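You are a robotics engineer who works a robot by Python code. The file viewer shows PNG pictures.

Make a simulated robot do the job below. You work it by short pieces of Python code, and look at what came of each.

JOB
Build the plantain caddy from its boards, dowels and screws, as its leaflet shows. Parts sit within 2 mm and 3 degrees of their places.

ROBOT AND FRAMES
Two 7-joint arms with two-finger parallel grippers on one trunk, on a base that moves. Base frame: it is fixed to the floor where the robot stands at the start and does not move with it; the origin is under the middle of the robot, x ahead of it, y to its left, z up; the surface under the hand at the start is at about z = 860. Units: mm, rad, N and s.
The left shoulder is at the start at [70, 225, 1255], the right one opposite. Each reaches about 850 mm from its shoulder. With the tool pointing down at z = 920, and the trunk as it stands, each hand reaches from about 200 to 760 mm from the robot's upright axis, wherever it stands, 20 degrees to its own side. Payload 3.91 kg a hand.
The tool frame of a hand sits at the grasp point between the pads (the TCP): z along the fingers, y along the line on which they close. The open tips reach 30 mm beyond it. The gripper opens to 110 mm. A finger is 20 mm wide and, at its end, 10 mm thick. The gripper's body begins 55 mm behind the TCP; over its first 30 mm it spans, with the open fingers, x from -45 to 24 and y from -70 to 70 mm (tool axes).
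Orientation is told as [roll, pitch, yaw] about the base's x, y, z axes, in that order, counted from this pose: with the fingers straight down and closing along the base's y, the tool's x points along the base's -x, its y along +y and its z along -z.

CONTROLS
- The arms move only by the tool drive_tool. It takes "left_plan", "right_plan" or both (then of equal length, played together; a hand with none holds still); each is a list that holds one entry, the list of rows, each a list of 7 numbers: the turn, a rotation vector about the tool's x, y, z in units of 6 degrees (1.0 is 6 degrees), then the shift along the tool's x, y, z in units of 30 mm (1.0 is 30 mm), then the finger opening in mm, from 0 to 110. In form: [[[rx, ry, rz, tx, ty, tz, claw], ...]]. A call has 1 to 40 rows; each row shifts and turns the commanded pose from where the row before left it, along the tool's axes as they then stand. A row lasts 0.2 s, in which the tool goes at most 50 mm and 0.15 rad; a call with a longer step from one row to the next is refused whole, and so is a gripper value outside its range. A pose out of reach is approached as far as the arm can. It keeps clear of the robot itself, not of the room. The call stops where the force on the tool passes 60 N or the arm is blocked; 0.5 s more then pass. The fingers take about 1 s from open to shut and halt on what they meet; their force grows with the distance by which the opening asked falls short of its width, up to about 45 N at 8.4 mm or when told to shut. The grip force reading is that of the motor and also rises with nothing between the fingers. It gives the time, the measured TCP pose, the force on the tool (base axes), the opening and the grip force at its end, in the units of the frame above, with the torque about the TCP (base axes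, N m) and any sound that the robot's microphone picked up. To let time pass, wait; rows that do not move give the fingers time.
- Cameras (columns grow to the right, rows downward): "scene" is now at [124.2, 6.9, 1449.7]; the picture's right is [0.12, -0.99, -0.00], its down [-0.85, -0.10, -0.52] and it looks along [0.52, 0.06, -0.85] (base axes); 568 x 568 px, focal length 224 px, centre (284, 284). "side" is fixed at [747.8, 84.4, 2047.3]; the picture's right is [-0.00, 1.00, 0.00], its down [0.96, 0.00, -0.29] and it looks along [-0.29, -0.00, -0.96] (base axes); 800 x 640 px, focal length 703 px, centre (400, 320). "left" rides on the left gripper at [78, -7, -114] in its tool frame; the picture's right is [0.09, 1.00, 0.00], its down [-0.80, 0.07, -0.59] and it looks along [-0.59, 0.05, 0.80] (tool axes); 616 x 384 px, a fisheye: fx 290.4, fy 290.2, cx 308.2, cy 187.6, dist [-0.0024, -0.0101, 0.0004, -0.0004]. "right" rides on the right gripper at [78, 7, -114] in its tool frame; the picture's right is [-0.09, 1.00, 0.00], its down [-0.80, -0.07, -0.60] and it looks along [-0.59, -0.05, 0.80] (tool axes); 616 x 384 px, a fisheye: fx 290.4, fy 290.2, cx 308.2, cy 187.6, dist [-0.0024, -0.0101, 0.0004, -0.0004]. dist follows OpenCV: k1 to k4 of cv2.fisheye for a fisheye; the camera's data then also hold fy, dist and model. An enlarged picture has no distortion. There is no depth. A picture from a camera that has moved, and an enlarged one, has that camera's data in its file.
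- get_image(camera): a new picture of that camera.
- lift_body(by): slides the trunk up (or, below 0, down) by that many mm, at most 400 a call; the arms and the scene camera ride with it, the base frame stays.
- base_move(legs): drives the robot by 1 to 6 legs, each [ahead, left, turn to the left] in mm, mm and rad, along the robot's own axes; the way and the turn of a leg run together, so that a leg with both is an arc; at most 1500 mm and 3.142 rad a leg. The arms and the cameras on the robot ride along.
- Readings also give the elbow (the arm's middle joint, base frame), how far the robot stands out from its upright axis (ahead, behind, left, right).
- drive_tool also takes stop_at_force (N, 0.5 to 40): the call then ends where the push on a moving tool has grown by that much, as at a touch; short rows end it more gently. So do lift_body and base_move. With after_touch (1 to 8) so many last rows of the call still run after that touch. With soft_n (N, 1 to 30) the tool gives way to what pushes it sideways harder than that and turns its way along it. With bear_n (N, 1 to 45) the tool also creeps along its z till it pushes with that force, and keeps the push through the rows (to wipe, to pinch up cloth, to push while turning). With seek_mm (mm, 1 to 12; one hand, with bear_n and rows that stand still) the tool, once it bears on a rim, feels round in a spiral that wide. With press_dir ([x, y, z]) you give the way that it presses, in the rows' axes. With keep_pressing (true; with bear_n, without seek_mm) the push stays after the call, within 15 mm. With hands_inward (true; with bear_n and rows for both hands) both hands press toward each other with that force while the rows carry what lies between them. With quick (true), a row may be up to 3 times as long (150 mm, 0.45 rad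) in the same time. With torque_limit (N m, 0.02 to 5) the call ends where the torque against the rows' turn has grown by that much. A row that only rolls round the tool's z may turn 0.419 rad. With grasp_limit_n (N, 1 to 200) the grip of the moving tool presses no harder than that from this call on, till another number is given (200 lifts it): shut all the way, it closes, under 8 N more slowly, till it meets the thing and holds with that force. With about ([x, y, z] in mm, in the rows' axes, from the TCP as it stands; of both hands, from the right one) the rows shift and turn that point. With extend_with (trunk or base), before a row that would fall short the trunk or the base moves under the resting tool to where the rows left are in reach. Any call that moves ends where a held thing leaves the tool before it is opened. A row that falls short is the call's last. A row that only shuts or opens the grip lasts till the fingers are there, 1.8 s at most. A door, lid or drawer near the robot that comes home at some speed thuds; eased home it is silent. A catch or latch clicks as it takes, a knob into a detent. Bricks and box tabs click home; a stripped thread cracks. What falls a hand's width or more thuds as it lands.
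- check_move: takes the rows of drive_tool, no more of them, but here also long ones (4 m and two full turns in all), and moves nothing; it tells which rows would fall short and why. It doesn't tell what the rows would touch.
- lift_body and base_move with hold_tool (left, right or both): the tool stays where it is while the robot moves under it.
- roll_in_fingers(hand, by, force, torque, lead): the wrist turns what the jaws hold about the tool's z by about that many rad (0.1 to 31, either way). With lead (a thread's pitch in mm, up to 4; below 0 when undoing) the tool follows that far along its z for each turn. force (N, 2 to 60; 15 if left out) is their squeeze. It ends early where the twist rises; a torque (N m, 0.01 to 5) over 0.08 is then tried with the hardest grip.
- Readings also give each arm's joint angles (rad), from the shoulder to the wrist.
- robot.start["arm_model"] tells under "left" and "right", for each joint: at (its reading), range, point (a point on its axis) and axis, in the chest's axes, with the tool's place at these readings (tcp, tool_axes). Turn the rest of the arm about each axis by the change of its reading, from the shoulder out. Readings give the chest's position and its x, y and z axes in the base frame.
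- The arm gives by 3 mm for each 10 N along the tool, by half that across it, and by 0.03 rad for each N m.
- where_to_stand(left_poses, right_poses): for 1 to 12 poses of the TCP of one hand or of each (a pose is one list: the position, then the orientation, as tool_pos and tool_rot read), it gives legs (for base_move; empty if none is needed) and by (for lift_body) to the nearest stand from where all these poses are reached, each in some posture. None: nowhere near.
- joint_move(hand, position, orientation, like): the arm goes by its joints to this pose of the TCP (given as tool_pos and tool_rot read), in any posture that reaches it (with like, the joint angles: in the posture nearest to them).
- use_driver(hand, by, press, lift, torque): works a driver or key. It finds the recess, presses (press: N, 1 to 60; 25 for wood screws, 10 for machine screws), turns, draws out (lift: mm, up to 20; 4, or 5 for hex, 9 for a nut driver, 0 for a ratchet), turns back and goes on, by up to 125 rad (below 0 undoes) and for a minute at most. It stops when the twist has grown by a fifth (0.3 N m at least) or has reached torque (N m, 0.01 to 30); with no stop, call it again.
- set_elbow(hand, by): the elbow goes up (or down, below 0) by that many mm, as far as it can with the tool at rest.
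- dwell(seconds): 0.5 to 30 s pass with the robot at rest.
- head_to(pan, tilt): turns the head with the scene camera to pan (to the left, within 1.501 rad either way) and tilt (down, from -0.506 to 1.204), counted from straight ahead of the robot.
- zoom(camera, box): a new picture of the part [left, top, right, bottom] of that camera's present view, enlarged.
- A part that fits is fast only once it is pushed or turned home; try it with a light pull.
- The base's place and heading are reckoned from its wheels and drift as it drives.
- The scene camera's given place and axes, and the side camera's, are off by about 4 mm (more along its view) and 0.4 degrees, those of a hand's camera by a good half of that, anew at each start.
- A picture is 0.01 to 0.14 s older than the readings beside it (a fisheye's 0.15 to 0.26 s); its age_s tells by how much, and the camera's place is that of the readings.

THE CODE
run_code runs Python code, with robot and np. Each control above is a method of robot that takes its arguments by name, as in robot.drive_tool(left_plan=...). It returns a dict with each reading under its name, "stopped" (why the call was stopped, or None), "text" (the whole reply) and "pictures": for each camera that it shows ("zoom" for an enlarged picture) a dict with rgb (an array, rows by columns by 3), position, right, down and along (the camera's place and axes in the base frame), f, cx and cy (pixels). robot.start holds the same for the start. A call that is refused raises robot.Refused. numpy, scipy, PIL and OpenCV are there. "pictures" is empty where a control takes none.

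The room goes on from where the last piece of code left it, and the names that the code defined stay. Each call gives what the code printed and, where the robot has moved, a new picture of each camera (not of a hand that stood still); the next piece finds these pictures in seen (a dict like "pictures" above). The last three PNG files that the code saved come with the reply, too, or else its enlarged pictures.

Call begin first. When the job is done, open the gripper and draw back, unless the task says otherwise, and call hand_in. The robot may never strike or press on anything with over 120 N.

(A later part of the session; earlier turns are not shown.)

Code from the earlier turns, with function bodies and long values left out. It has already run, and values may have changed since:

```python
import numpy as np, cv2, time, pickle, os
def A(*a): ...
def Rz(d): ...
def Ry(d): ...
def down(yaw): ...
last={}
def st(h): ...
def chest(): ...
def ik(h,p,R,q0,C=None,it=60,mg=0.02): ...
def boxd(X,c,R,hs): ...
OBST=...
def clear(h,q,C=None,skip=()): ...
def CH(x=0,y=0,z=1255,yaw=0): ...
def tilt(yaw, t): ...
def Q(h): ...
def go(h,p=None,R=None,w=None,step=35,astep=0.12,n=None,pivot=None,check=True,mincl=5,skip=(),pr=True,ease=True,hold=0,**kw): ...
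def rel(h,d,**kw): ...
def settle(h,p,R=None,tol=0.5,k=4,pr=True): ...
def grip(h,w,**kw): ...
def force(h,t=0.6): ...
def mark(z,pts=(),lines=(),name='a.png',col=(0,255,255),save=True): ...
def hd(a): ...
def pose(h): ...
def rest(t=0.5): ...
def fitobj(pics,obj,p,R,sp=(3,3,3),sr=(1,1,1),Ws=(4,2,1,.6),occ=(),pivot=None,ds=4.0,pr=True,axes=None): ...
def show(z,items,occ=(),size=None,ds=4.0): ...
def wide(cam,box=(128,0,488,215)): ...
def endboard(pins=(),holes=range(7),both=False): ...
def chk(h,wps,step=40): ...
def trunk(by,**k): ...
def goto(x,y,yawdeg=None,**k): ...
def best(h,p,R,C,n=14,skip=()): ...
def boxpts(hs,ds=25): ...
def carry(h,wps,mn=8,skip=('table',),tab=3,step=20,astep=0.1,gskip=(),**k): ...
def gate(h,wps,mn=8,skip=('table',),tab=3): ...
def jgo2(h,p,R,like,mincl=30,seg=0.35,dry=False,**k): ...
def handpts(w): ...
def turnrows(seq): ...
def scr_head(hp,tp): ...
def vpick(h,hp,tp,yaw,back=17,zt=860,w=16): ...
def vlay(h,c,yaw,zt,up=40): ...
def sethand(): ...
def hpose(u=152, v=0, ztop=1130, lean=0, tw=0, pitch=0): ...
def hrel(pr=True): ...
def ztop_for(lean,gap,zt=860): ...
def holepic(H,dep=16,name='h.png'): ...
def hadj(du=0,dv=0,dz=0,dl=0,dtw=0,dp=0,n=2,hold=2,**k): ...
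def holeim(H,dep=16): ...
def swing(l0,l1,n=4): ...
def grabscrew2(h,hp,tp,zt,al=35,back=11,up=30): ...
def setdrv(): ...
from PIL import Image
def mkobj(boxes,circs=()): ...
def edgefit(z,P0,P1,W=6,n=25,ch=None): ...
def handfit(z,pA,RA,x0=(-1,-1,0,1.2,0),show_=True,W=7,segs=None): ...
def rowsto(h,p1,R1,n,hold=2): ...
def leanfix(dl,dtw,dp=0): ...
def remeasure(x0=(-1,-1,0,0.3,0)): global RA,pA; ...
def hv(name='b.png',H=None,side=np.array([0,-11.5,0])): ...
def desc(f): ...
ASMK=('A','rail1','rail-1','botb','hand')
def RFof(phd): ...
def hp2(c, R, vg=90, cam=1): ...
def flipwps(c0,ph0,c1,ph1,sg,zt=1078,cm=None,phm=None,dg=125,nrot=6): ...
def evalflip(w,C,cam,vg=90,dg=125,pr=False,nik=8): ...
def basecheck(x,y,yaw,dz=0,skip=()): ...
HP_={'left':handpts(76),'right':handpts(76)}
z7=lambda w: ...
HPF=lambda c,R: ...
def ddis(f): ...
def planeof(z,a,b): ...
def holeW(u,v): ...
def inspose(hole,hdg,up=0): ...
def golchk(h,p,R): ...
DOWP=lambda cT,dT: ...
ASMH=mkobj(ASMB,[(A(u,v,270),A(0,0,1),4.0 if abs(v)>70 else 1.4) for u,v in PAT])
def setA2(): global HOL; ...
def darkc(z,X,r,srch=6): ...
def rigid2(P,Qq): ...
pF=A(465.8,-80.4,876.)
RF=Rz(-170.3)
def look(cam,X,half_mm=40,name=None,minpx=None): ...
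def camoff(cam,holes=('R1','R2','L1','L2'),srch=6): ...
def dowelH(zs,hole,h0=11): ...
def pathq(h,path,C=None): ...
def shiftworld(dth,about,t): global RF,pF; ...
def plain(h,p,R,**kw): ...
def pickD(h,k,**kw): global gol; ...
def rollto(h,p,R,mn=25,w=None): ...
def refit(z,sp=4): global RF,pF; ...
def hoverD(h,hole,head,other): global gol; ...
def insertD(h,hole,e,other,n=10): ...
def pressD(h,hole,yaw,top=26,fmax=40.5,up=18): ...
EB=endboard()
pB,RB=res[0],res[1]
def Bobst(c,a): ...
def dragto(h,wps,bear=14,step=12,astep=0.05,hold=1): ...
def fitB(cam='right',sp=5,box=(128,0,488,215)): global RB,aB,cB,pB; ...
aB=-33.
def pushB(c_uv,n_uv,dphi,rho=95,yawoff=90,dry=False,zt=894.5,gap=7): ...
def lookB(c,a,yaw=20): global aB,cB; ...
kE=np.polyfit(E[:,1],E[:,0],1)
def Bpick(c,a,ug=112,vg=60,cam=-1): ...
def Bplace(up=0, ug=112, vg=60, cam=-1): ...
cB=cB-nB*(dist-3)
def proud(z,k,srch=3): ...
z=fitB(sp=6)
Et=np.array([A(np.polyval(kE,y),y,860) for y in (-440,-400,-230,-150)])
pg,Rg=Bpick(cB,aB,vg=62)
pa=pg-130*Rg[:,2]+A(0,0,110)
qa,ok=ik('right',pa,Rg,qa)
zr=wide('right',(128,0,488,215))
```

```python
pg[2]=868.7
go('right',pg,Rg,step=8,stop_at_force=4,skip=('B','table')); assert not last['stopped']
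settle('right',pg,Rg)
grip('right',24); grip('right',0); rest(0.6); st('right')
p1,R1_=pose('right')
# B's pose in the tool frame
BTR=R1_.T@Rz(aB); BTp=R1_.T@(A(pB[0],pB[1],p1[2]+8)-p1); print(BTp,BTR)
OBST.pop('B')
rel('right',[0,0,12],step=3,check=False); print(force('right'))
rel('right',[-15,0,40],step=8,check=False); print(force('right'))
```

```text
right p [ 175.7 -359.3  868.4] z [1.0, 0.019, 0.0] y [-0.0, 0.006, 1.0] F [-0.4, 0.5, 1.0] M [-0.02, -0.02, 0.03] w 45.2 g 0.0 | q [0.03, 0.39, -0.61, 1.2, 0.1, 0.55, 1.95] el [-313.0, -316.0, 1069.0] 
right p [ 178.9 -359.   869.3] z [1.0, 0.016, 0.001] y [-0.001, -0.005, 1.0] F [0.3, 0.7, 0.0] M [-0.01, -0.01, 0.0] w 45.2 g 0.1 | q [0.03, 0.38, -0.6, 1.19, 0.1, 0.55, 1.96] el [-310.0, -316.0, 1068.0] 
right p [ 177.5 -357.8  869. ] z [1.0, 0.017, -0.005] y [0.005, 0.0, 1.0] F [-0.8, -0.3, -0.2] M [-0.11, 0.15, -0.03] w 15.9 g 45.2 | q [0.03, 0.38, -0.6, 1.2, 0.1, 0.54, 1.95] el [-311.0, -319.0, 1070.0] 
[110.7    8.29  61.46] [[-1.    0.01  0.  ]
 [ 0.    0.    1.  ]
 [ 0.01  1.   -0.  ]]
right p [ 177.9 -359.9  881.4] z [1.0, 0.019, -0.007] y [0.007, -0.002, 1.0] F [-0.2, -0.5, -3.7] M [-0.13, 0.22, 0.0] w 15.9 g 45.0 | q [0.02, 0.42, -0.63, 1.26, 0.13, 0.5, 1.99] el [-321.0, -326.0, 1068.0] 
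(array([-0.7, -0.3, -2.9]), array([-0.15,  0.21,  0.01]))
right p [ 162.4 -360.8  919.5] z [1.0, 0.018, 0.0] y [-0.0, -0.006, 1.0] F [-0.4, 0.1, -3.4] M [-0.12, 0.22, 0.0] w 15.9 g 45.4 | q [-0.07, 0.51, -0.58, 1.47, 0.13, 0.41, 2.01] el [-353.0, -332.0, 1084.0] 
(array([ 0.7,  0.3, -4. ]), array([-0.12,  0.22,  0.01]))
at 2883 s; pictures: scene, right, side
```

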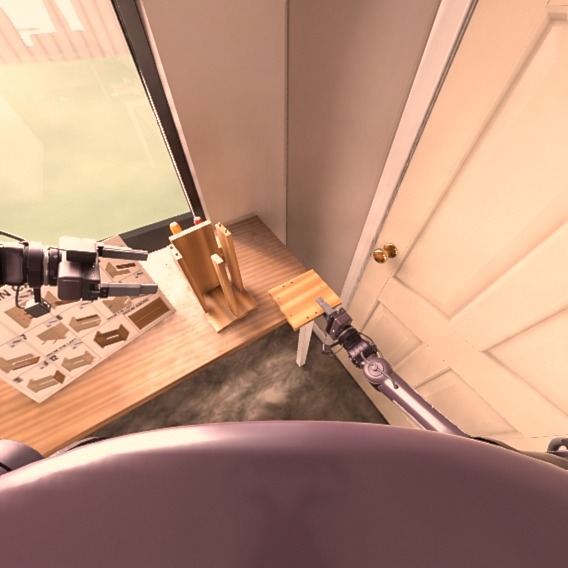

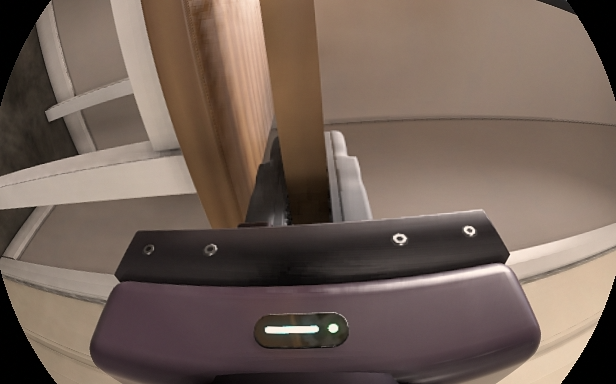

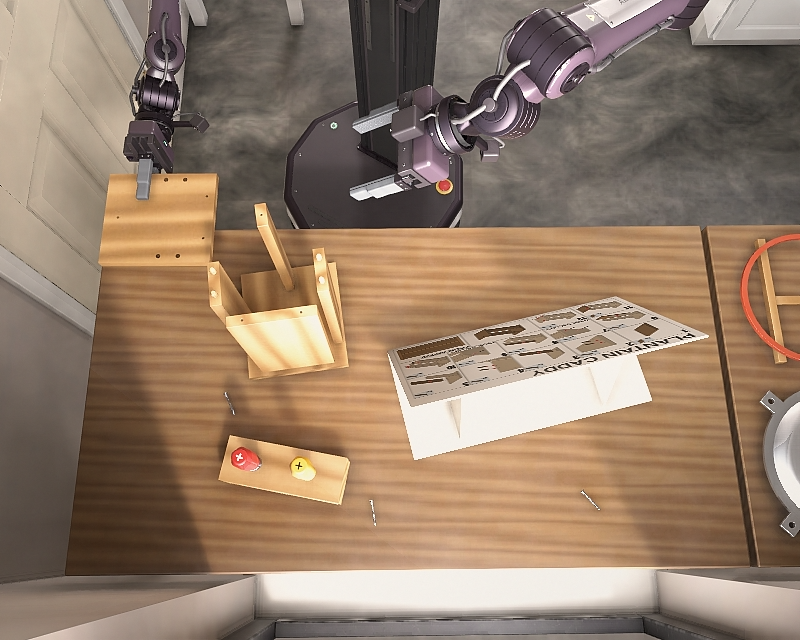

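```python
BPT=BTp+(A(81,0,-8)+boxpts(A(95,85,8),12))@BTR.T
HP_['right']=np.vstack([handpts(16),BPT])
print(BPT.min(0),BPT.max(0))
p,R=pose('right')
Rp=Ry(30)@R if (Ry(30)@R)[2,2]<0 else Ry(-30)@R
pz=A(140,-375,1090)
roll=lambda R,a: R@Rz(a)
sgn=1 if roll(Rp,90)[2,0]<0 else -1
wr=[(A(150,-368,1000),R),(pz,Rp)]+[(pz,roll(Rp,sgn*a)) for a in (45,90,135,180)]
print(sgn,gate('right',wr,mn=30,tab=20)); chk('right',wr)
print([np.round(q,2).tolist() for q,k in pathq('right',wr)])
```

```text
[-65.86  -8.11 -23.63] [125.26   8.71 147.7 ]
Traceback (most recent call last):
  File "code421", line 10, in <module>
    print(sgn,gate('right',wr,mn=30,tab=20)); chk('right',wr)
              ~~~~^^^^^^^^^^^^^^^^^^^^^^^^^
  File "code139", line 21, in gate
    zm=min((HP_[h]@R.T+p)[:,2].min() for p,R in path); assert zm>=860+tab,('table',zm)
                                                              ^^^^^^^^^^^
AssertionError: ('table', np.float64(852.9340781139717))
at 2883 s; pictures: none, as the robot has not moved
```

```python
print(sgn,gate('right',wr,mn=25,tab=-200,skip=())); chk('right',wr)
print([np.round(q,2).tolist() for q,k in pathq('right',wr)])
```

```text
-1 ([(48, 'table'), (55, 'knob'), (61, 'A')], 853)
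31 every row is in reach {'ok': True, 'cl': (113, 'table16'), 'sc': 135, 'mg': 0.34}
[[-0.14, 0.65, -0.5, 1.76, 0.11, 0.23, 2.08], [0.07, 0.92, -0.33, 2.16, -0.53, -0.5, 2.65], [0.17, 1.04, -0.48, 2.16, -0.43, -0.47, 1.94], [0.27, 1.11, -0.62, 2.17, -0.37, -0.46, 1.21], [0.37, 1.16, -0.74, 2.17, -0.32, -0.45, 0.46], [0.46, 1.19, -0.85, 2.17, -0.29, -0.44, -0.3]]
at 2883 s; pictures: scene, side
```

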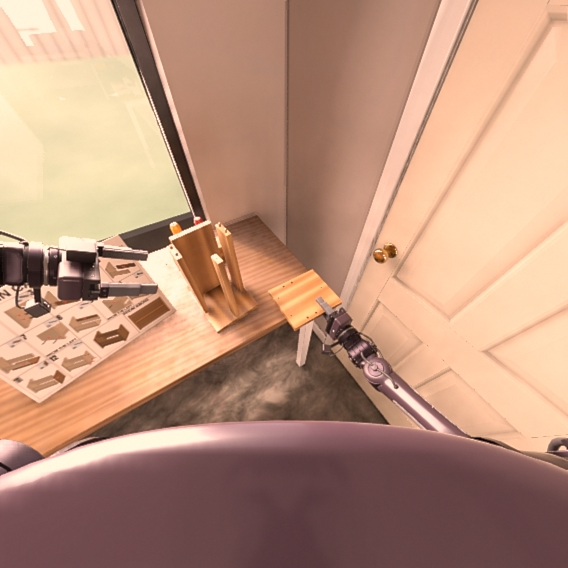

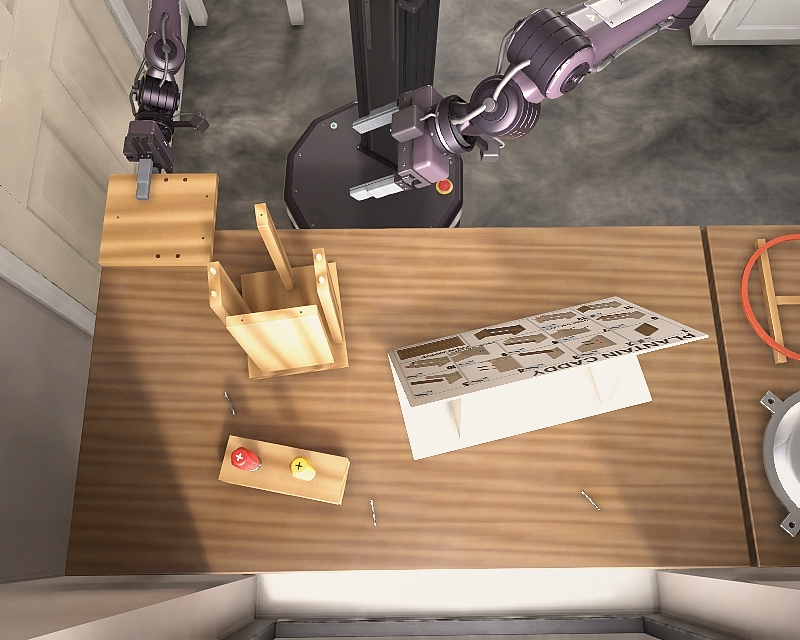

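```python
carry('right',wr[:2],mn=25,tab=-200,skip=(),step=14,astep=0.07)
carry('right',wr[2:],mn=25,tab=-200,skip=(),astep=0.09)
print(force('right'),clear('right',Q('right')))
```

```text
gate ([(50, 'table'), (61, 'A'), (107, 'rail1')], 853)
right p [ 138.9 -374.9 1090.3] z [0.864, 0.021, -0.503] y [0.503, -0.007, 0.864] F [0.3, 0.1, -4.0] M [-0.13, 0.21, 0.03] w 15.9 g 44.8 | q [0.06, 0.94, -0.33, 2.17, -0.51, -0.49, 2.66] el [-374.0, -439.0, 1174.0] 
gate ([(48, 'table'), (55, 'knob'), (137, 'A')], 908)
right p [ 138.4 -374.6 1090. ] z [0.869, 0.018, -0.494] y [-0.494, 0.009, -0.869] F [-0.6, 0.9, -3.3] M [0.14, 0.2, 0.01] w 15.9 g 44.9 | q [0.41, 1.19, -0.81, 2.19, -0.27, -0.45, -0.32] el [-366.0, -485.0, 1243.0] 
(array([ 0.1,  0.6, -4.1]), array([ 0.16,  0.23, -0.01])) (116, 'wallR5')
at 2899 s; pictures: scene, right, side
```

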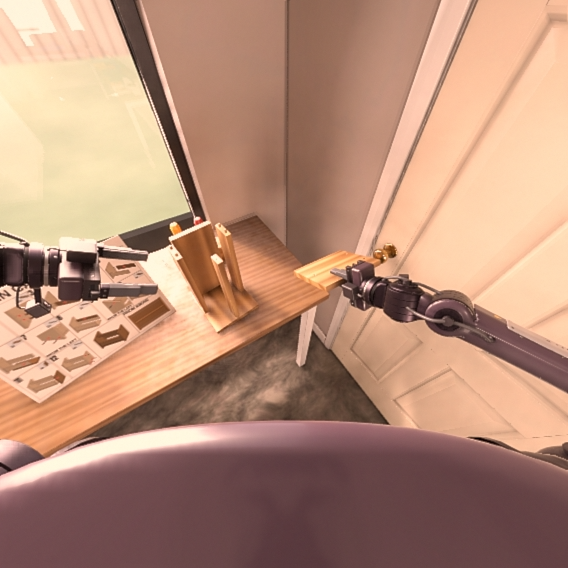

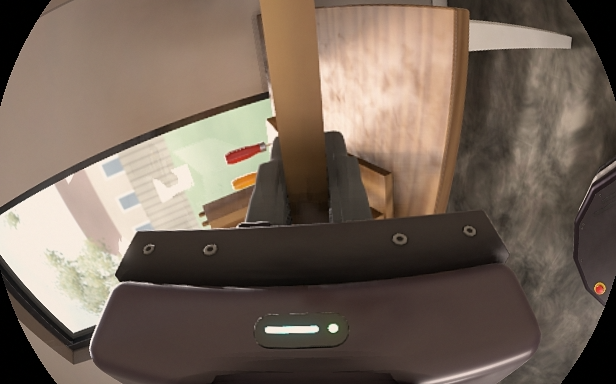

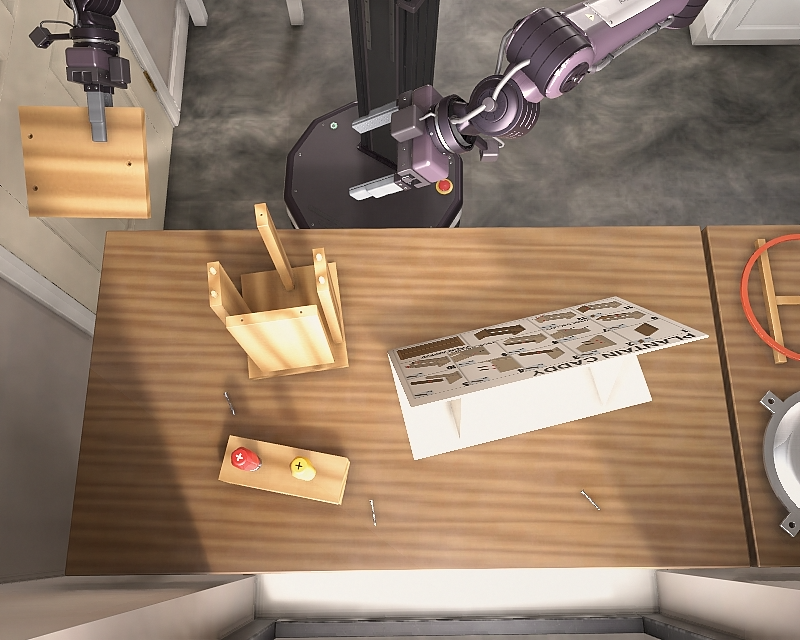

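```python
def Blevel(hdg):
    zt=hd(hdg); x=hd(hdg-90); return np.column_stack([x,np.cross(zt,x),zt])
K=(15,-20,-10); CK=CH(K[0],K[1],1390,K[2])
print('place',best('right',*Bplace(12),CK,n=12,skip=ASMK+('dowels',)))
for k,(u,v) in {'Lr':(58,-73),'Rr':(58,73)}.items():
    print(k,best('left' if v<0 else 'right',holeW(u,v)+A(0,0,46),down(-80 if v<0 else 100),CK,n=8,skip=('dowels',)))
def basecheck2(x,y,yaw,dz=0,skip=()):
    bx,by,bh=last['robot x, y, heading']; out={}
    for h in ('left','right'):
        p,R=pose(h); X=p+HP_[h]@R.T; m=(1e9,'')
        for t,s in [(t,0) for t in np.linspace(0,1,12)]+[(1,s) for s in (0.5,1)]:
            Y=(X-A(bx,by,0))@Rz((yaw-np.degrees(bh))*t).T+A(bx+(x-bx)*t,by+(y-by)*t,dz*s)
            for k,b in OBST.items():
                if k not in skip: m=min(m,(round(float(boxd(Y,*b).min())),k))
        out[h]=m
    return out
wq=[(A(130,-350,1180),Blevel(15)),(A(110,-330,1215),Blevel(45))]
print(gate('right',wq,mn=30,tab=-200,skip=())); chk('right',wq); print([np.round(q,2).tolist() for q,k in pathq('right',wq)])
```

```text
place (0.69, [0.78, 1.04, -1.15, 1.82, -0.71, 1.04, -0.97], (71, 'wallR5'), 153)
Lr (0.38, [2.34, 0.38, -2.15, 2.14, -0.98, 0.47, 2.04], (100, 'botb15'), 73)
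Rr (0.33, [2.33, 0.3, -2.24, 1.96, -0.93, 0.53, 1.24], (100, 'botb16'), 95)
([(58, 'knob'), (136, 'hand'), (148, 'wallR')], 1018)
9 every row is in reach {'ok': True, 'cl': (110, 'wallR5'), 'sc': 146, 'mg': 0.3}
[[0.25, 1.3, -0.79, 2.19, 0.24, 0.09, -0.53], [0.44, 1.3, -0.72, 2.04, -0.15, 0.67, -0.43]]
at 2899 s; pictures: scene, side
```

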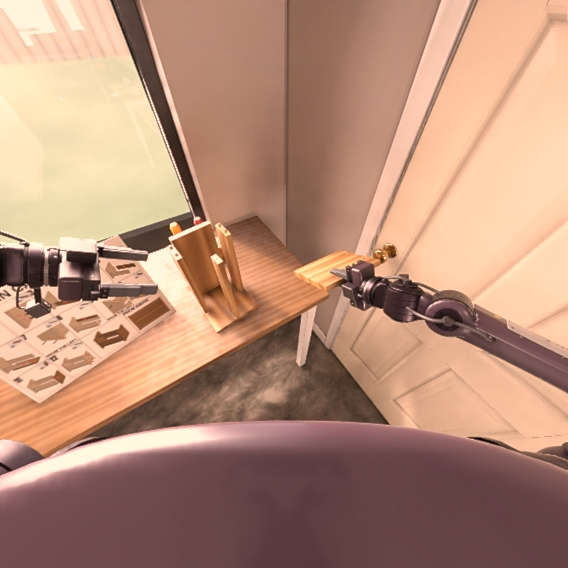

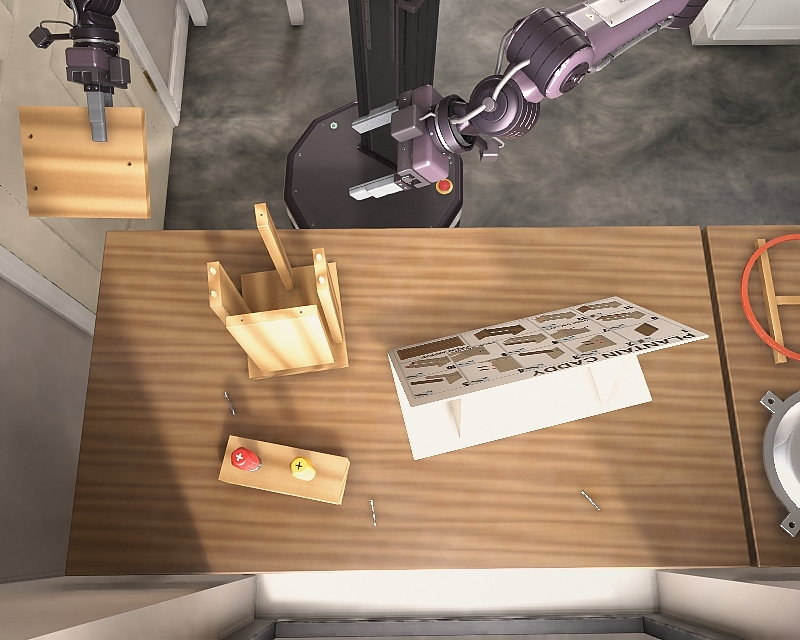

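```python
carry('right',wq,mn=30,tab=-200,skip=(),step=14,astep=0.07)
trunk(1395-chest()[0][2])
b1=basecheck(*K); b2=basecheck2(*K); print(b1,b2)
assert min(b1[h][0][0] for h in b1)>50 and min(b2[h][0] for h in b2)>50
goto(*K); st('left'); st('right')
```

```text
gate ([(58, 'knob'), (136, 'hand'), (148, 'wallR')], 1018)
right p [ 110.1 -330.4 1214.1] z [0.707, 0.707, -0.004] y [-0.003, -0.003, -1.0] F [0.8, 0.7, -2.9] M [-0.07, 0.23, 0.01] w 15.9 g 45.1 | q [0.44, 1.32, -0.73, 2.06, -0.13, 0.66, -0.43] el [-381.0, -494.0, 1279.0] 
chest [-225.1, 10.0, 1395.5] None
{'left': ((160, 'leaf18'), (160, 'leaf18')), 'right': ((48, 'wallR5'), (48, 'wallR5'))} {'left': (120, 'dowels'), 'right': (86, 'dowels')}
Traceback (most recent call last):
  File "code425", line 4, in <module>
    assert min(b1[h][0][0] for h in b1)>50 and min(b2[h][0] for h in b2)>50
           ^^^^^^^^^^^^^^^^^^^^^^^^^^^^^^^^^^^^^^^^^^^^^^^^^^^^^^^^^^^^^^^^
AssertionError
at 2905 s; pictures: scene, right, left, side
```

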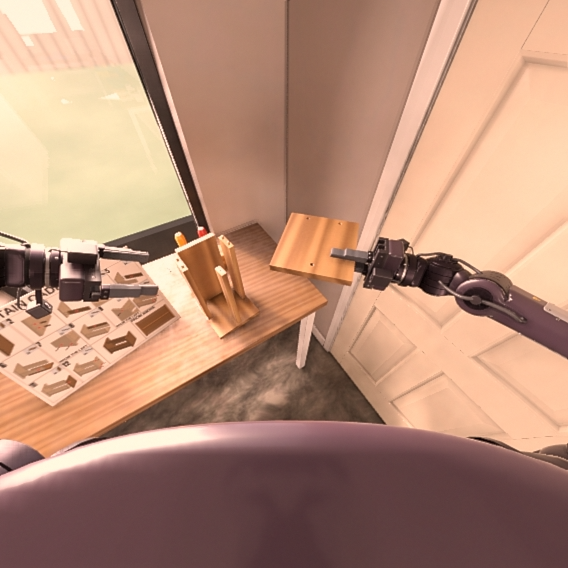

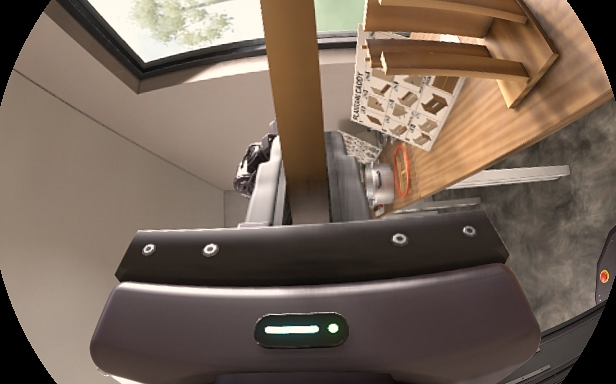

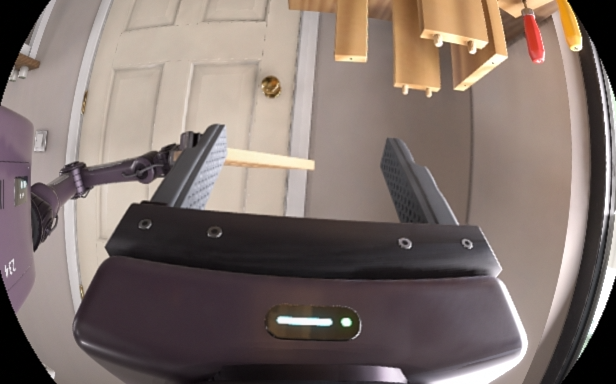

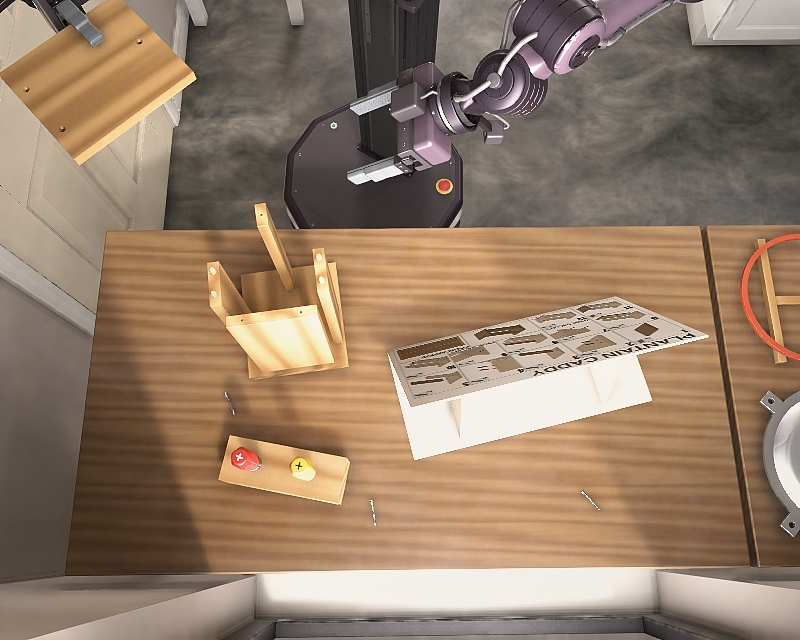

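```python
K=(15,5,-10); CK=CH(K[0],K[1],1390,K[2])
print('place',best('right',*Bplace(12),CK,n=12,skip=ASMK+('dowels',)))
b1=basecheck(*K); b2=basecheck2(*K); print(b1,b2)
assert min(b1[h][0][0] for h in b1)>50 and min(b2[h][0] for h in b2)>50
goto(*K); st('left'); st('right')
```

```text
place (0.72, [0.84, 1.09, -1.22, 1.8, -0.7, 1.12, -0.99], (89, 'wallR5'), 161)
{'left': ((157, 'leaf18'), (157, 'leaf18')), 'right': ((73, 'wallR5'), (73, 'wallR5'))} {'left': (120, 'dowels'), 'right': (75, 'dowels')}
base [15.6, 3.2, -0.187] chest [17.5, 1.2, 1396.3] None
left p [ 468.2  212.5 1281.3] z [0.276, -0.773, -0.571] y [0.941, 0.338, -0.003] F [-0.2, -0.1, -0.1] M [0.04, -0.01, 0.02] w 89.6 g 0.0 | q [2.18, 1.88, -1.88, 2.2, -1.05, 0.56, 1.14] el [121.0, 506.0, 1351.0] 
right p [ 445.  -207.7 1256. ] z [0.426, 0.904, -0.002] y [0.0, -0.002, -1.0] F [0.5, 0.4, -3.4] M [-0.18, 0.2, -0.01] w 15.9 g 44.8 | q [0.47, 1.32, -0.76, 2.05, -0.12, 0.67, -0.43] el [35.0, -524.0, 1324.0]
at 2909 s; pictures: scene, right, left, side
```

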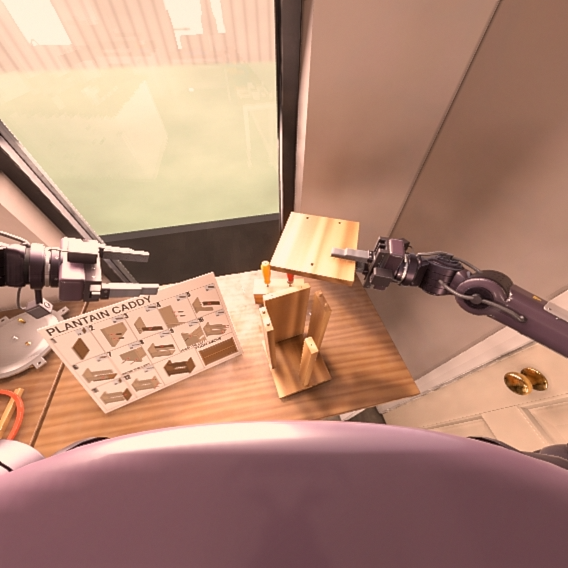

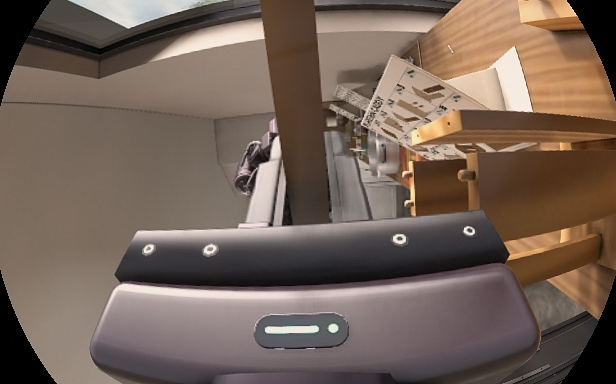

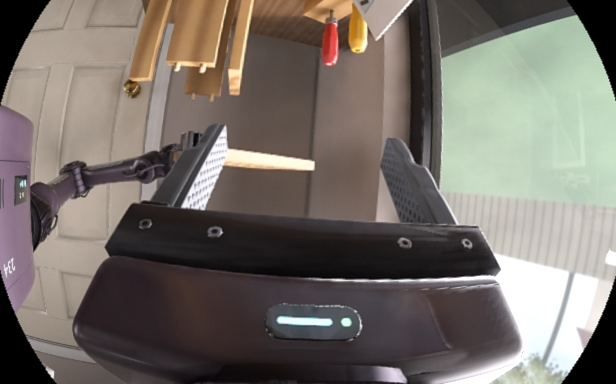

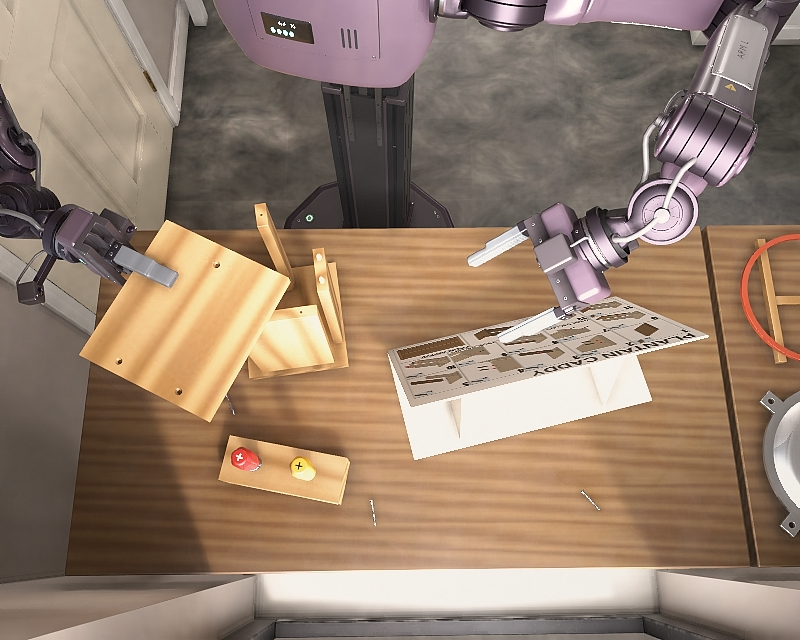

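```python
def Btarget(up):
    RBs=RF@np.diag([1.,-1,-1]); R=RBs@BTR.T
    return holeW(0,0)+A(0,0,up)-R@BTp,R
carry('left',[(A(385,110,1240),tilt(-80,70))],w=110); HP_['left']=handpts(110)
rest(0.7)
zl=wide('left',(128,0,488,215)); refit(zl,sp=6)
Image.fromarray(show(zl,[(ASMH,pF,RF)])).save('a.png')
OBST['dowels']=(pF+RF@A(58,0,276),RF.copy(),A(22,78,6))
w1=[Btarget(85),Btarget(35)]
print(gate('right',w1,mn=8)); chk('right',w1)
```

```text
gate ([(79, 'chest'), (114, 'dowels'), (118, 'rail-1')], 1178)
left p [ 385.8  109.7 1238.6] z [0.163, -0.923, -0.347] y [0.984, 0.176, -0.003] F [0.8, -1.0, 0.1] M [0.02, 0.0, 0.01] w 109.9 g 0.2 | q [2.1, 2.04, -2.2, 2.48, -0.68, 0.51, 1.03] el [80.0, 500.0, 1327.0] 
fit n [786] in 0.30 d [-2.69 -7.58 -0.01] rot [-0.  -0.  -0.9] sd [0.03 0.12 0.01] [0.   0.   0.02]
[465.6  -83.96 876.  ] -171.25200796996145
([(22, 'dowels'), (23, 'rail1'), (35, 'botb')], 1116)
7 every row is in reach {'ok': True, 'cl': (37, 'rail115'), 'sc': 159, 'mg': 0.5}
at 2913 s; pictures: scene, left, side, a.png
```

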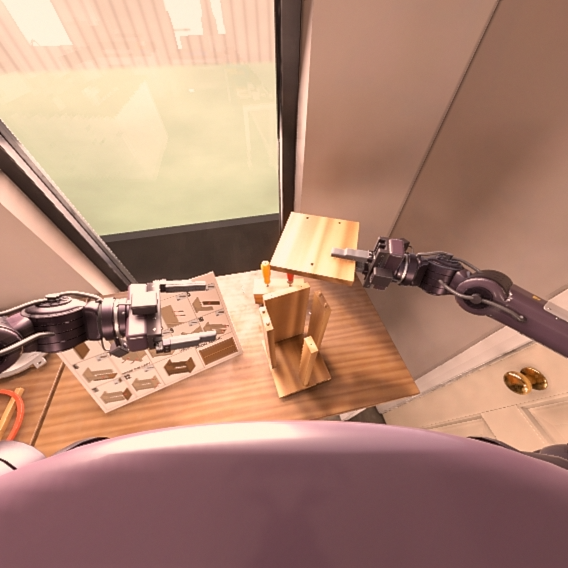

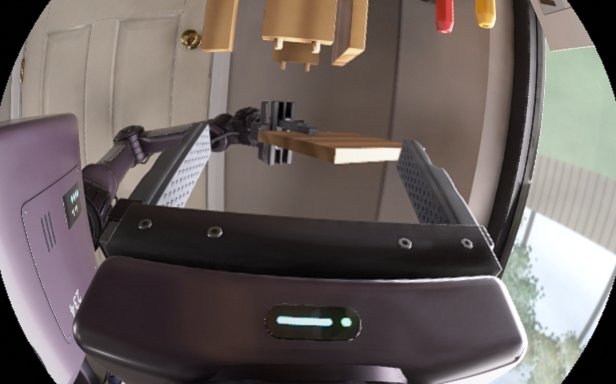

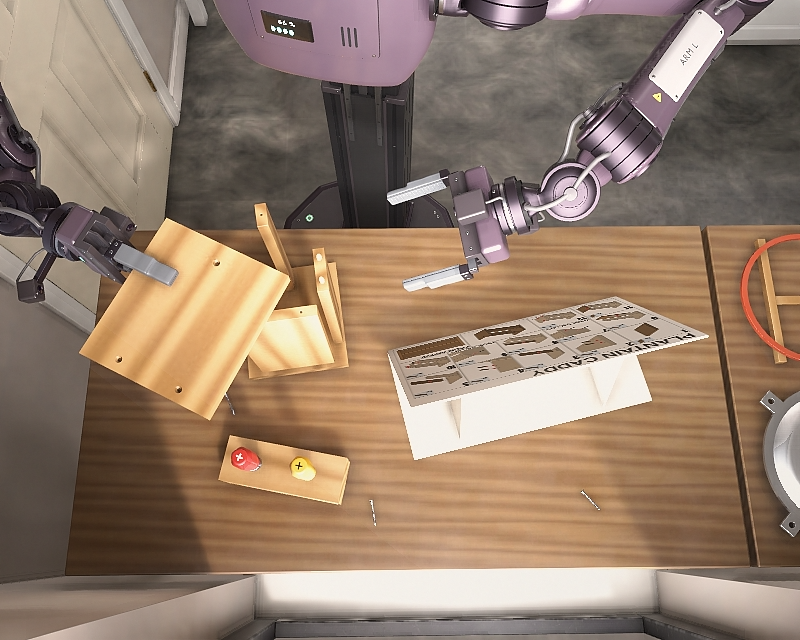

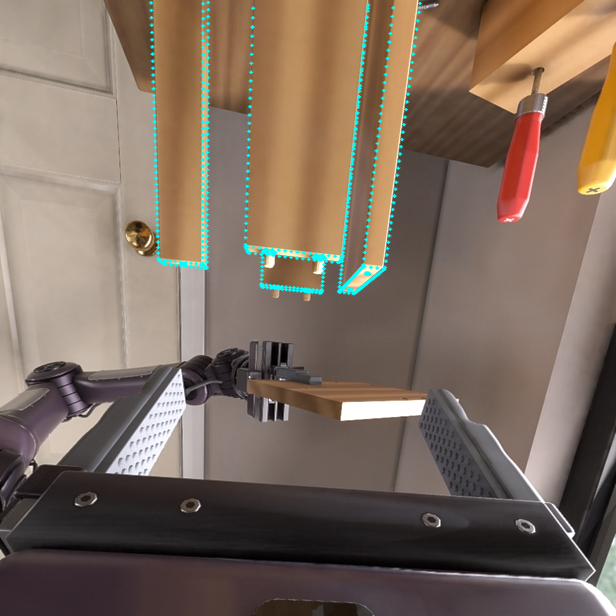

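```python
import inspect
print(st('left')); print(st('right'))
print(pF,RF,BTp,BTR)
```

```text
left p [ 386.18  109.25 1238.41] z [0.164, -0.923, -0.348] y [0.984, 0.176, -0.004] F [0.5, 0.6, 0.6] M [0.01, -0.03, -0.01] w 109.9 g 0.0 | q [2.1, 2.04, -2.2, 2.48, -0.68, 0.51, 1.03] el [80.0, 500.0, 1327.0] 
None
right p [ 445.2 -207.1 1255.9] z [0.426, 0.904, -0.002] y [0.0, -0.002, -1.0] F [-0.3, 0.4, -4.2] M [-0.17, 0.24, 0.01] w 15.9 g 44.8 | q [0.47, 1.32, -0.76, 2.05, -0.12, 0.67, -0.43] el [38.0, -522.0, 1324.0] 
None
[465.6  -83.96 876.  ] [[-0.99  0.15  0.  ]
 [-0.15 -0.99 -0.  ]
 [-0.    0.    1.  ]] [110.7    8.29  61.46] [[-1.    0.01  0.  ]
 [ 0.    0.    1.  ]
 [ 0.01  1.   -0.  ]]
at 2913 s; pictures: none, as the robot has not moved
```

```python
from PIL import Image
a=robot.get_image(camera='scene')['pictures']['scene']
b=robot.zoom(camera='side',box=[50,100,650,580])['pictures']['zoom']
Image.fromarray(a['rgb']).save('a.png'); Image.fromarray(b['rgb']).save('b.png')
c=robot.get_image(camera='left')['pictures']['left']
Image.fromarray(c['rgb']).save('c.png')
```

```text
at 2913 s; pictures: a.png, b.png, c.png
```

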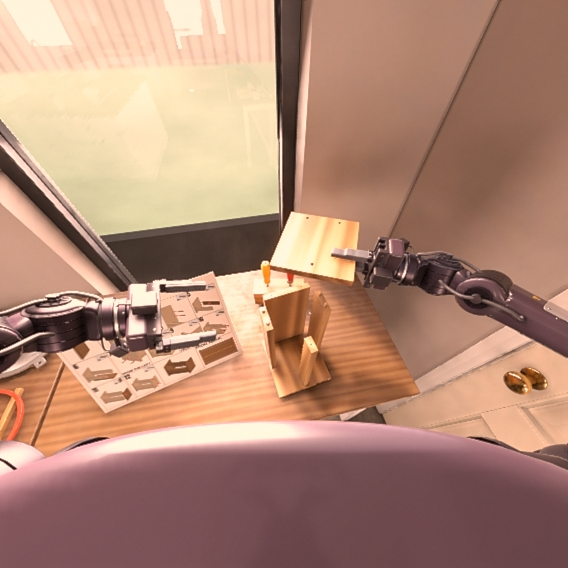

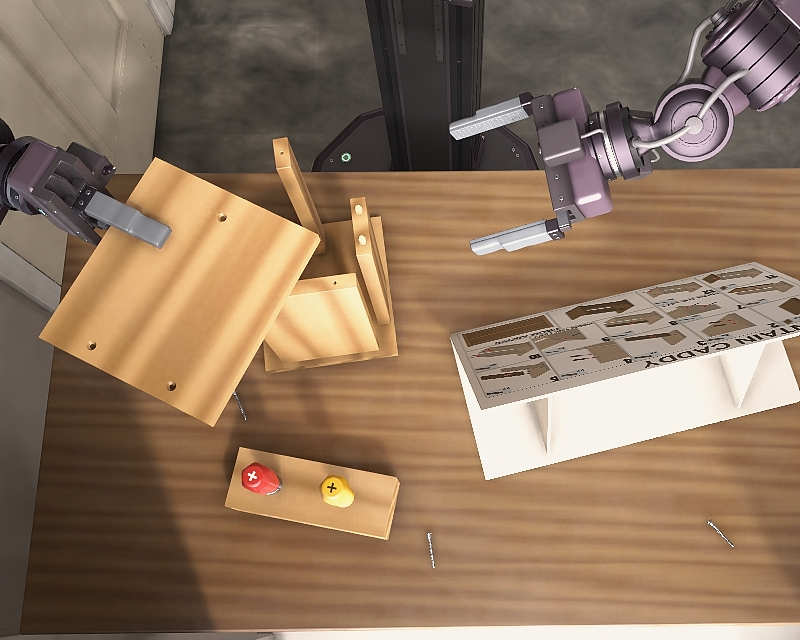

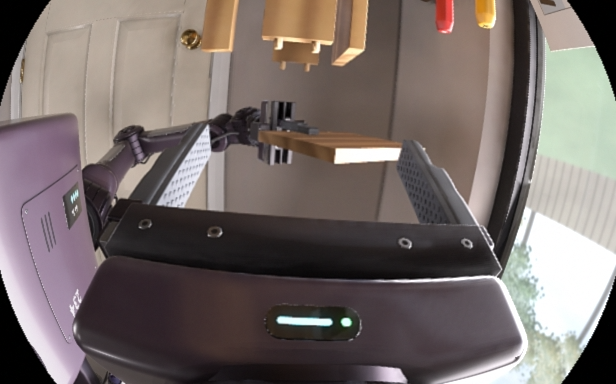

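```python
w1=[Btarget(85),Btarget(35)]
print(w1)
r=carry('right',w1)
rest(0.8)
st('right')
```

```text
[(array([ 366.05, -162.24, 1239.  ]), array([[ 0.99, -0.  , -0.16],
       [ 0.16,  0.  ,  0.99],
       [ 0.  , -1.  ,  0.  ]])), (array([ 366.05, -162.24, 1189.  ]), array([[ 0.99, -0.  , -0.16],
       [ 0.16,  0.  ,  0.99],
       [ 0.  , -1.  ,  0.  ]]))]
gate ([(22, 'dowels'), (23, 'rail1'), (35, 'botb')], 1116)
right p [ 365.7 -162.6 1188. ] z [-0.159, 0.987, 0.01] y [0.0, 0.01, -1.0] F [-0.2, 0.2, -3.8] M [-0.23, 0.07, 0.01] w 15.9 g 45.0 | q [0.81, 1.09, -1.13, 1.83, -0.73, 1.12, -0.96] el [107.0, -508.0, 1296.0] 
right p [ 365.7 -162.5 1188.1] z [-0.162, 0.987, 0.012] y [-0.0, 0.012, -1.0] F [-0.8, 0.5, -3.4] M [-0.22, 0.03, 0.0] w 15.9 g 44.6 | q [0.81, 1.09, -1.13, 1.83, -0.73, 1.12, -0.96] el [107.0, -508.0, 1296.0]
at 2917 s; pictures: scene, right, side
```

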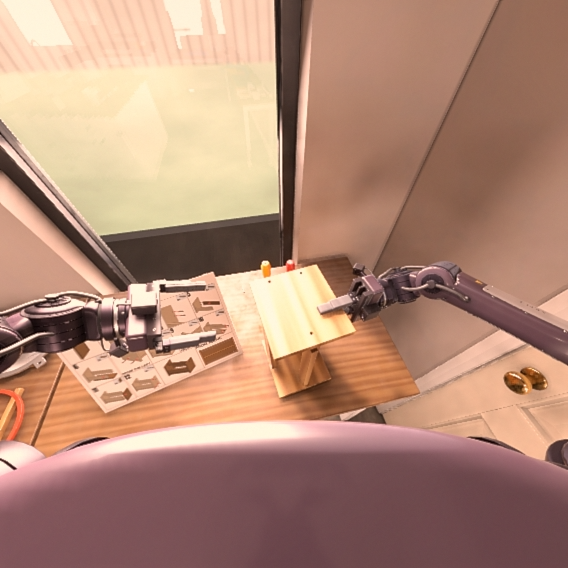

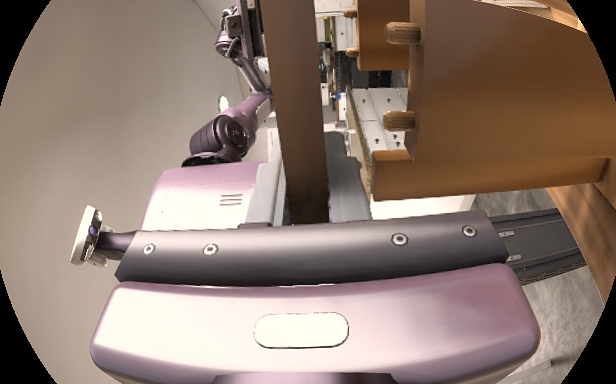

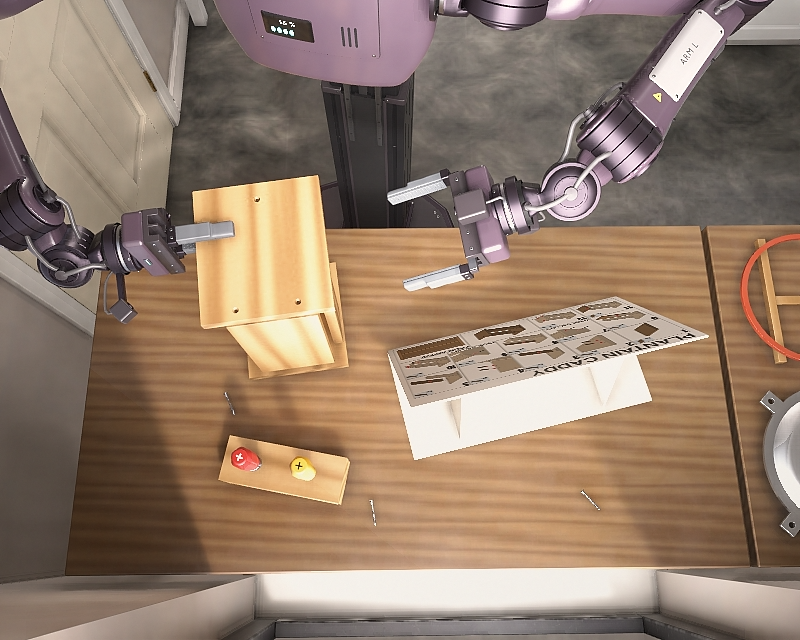

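```python
def Bpose():
    p,R=pose('right'); return p+R@BTp, R@BTR
pB,RB=Bpose(); print(pB,RB)
OBST['B']=(pB+RB@A(81,0,-8) ,RB,A(95,85,8))
print(EB)
try:
    r=go('left',A(375,75,1175),tilt(-80,90))
except Exception as e: print('ERR',e)
```

```text
[ 464.99  -83.84 1180.78] [[-0.99 -0.16  0.  ]
 [-0.16  0.99  0.01]
 [-0.    0.01 -1.  ]]
<Obj object at 0x7f518d44c390>
left p [ 374.2   74.6 1174.9] z [0.176, -0.984, 0.002] y [0.984, 0.176, 0.006] F [0.8, 0.4, -1.0] M [-0.05, 0.04, 0.02] w 109.9 g 0.0 | q [1.69, 1.62, -2.58, 2.29, 0.29, 0.64, 0.87] el [174.0, 505.0, 1380.0]
at 2918 s; pictures: scene, left, side
```

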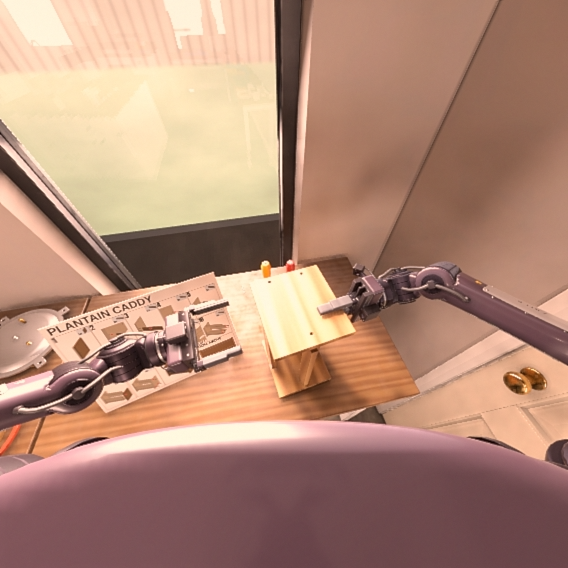

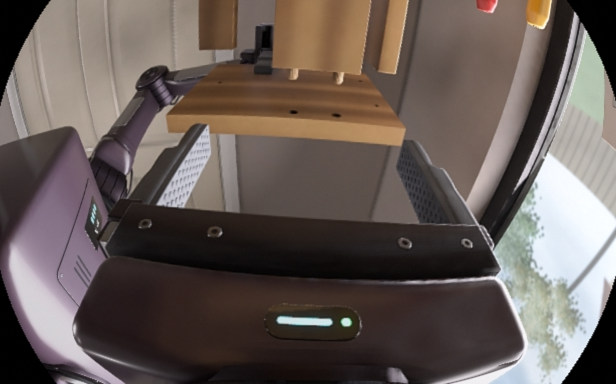

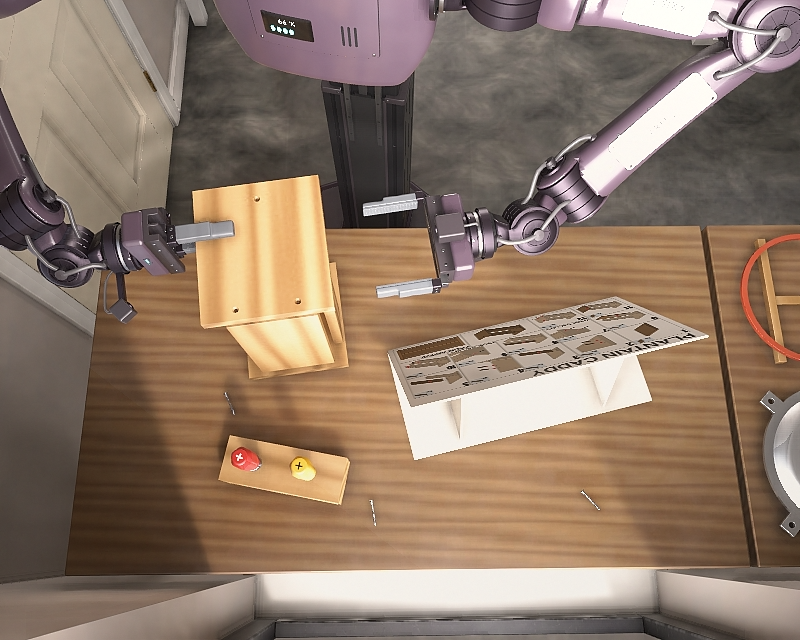

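```python
rest(0.7)
zL=wide('left',box=(150,0,430,160))
zR=wide('right',box=(250,0,530,200))
pB,RB=Bpose()
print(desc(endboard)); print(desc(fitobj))
print(EB.__dict__.keys()); print(EB.boxes if hasattr(EB,'boxes') else '')
Image.fromarray(zL['rgb']).save('a.png')
im=show(zL,[(ASMH,pF,RF),(EB,pB,RB)]); Image.fromarray(im).save('b.png')
im=show(zR,[(ASMH,pF,RF),(EB,pB,RB)]); Image.fromarray(im).save('c.png')
print(zL['rgb'].shape,zL['f'])
```

```text
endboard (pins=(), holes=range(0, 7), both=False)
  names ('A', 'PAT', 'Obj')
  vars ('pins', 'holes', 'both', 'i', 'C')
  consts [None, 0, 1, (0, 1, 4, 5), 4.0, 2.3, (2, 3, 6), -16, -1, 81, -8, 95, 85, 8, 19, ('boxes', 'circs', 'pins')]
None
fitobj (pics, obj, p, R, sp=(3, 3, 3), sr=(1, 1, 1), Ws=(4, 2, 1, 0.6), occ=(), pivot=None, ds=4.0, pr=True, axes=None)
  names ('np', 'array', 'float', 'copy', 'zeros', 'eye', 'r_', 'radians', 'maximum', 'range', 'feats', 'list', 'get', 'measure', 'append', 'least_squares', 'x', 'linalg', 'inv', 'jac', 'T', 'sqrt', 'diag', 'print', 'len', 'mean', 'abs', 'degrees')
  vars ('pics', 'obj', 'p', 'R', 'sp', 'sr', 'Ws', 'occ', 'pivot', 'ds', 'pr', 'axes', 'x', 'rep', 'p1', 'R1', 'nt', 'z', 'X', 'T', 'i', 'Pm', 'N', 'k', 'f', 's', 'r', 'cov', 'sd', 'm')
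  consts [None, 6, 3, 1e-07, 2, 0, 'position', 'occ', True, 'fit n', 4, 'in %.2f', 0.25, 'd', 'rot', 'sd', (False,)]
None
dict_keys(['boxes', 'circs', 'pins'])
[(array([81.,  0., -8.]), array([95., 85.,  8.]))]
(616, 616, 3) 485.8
at 2919 s; pictures: scene, left, side, a.png, b.png, c.png
```

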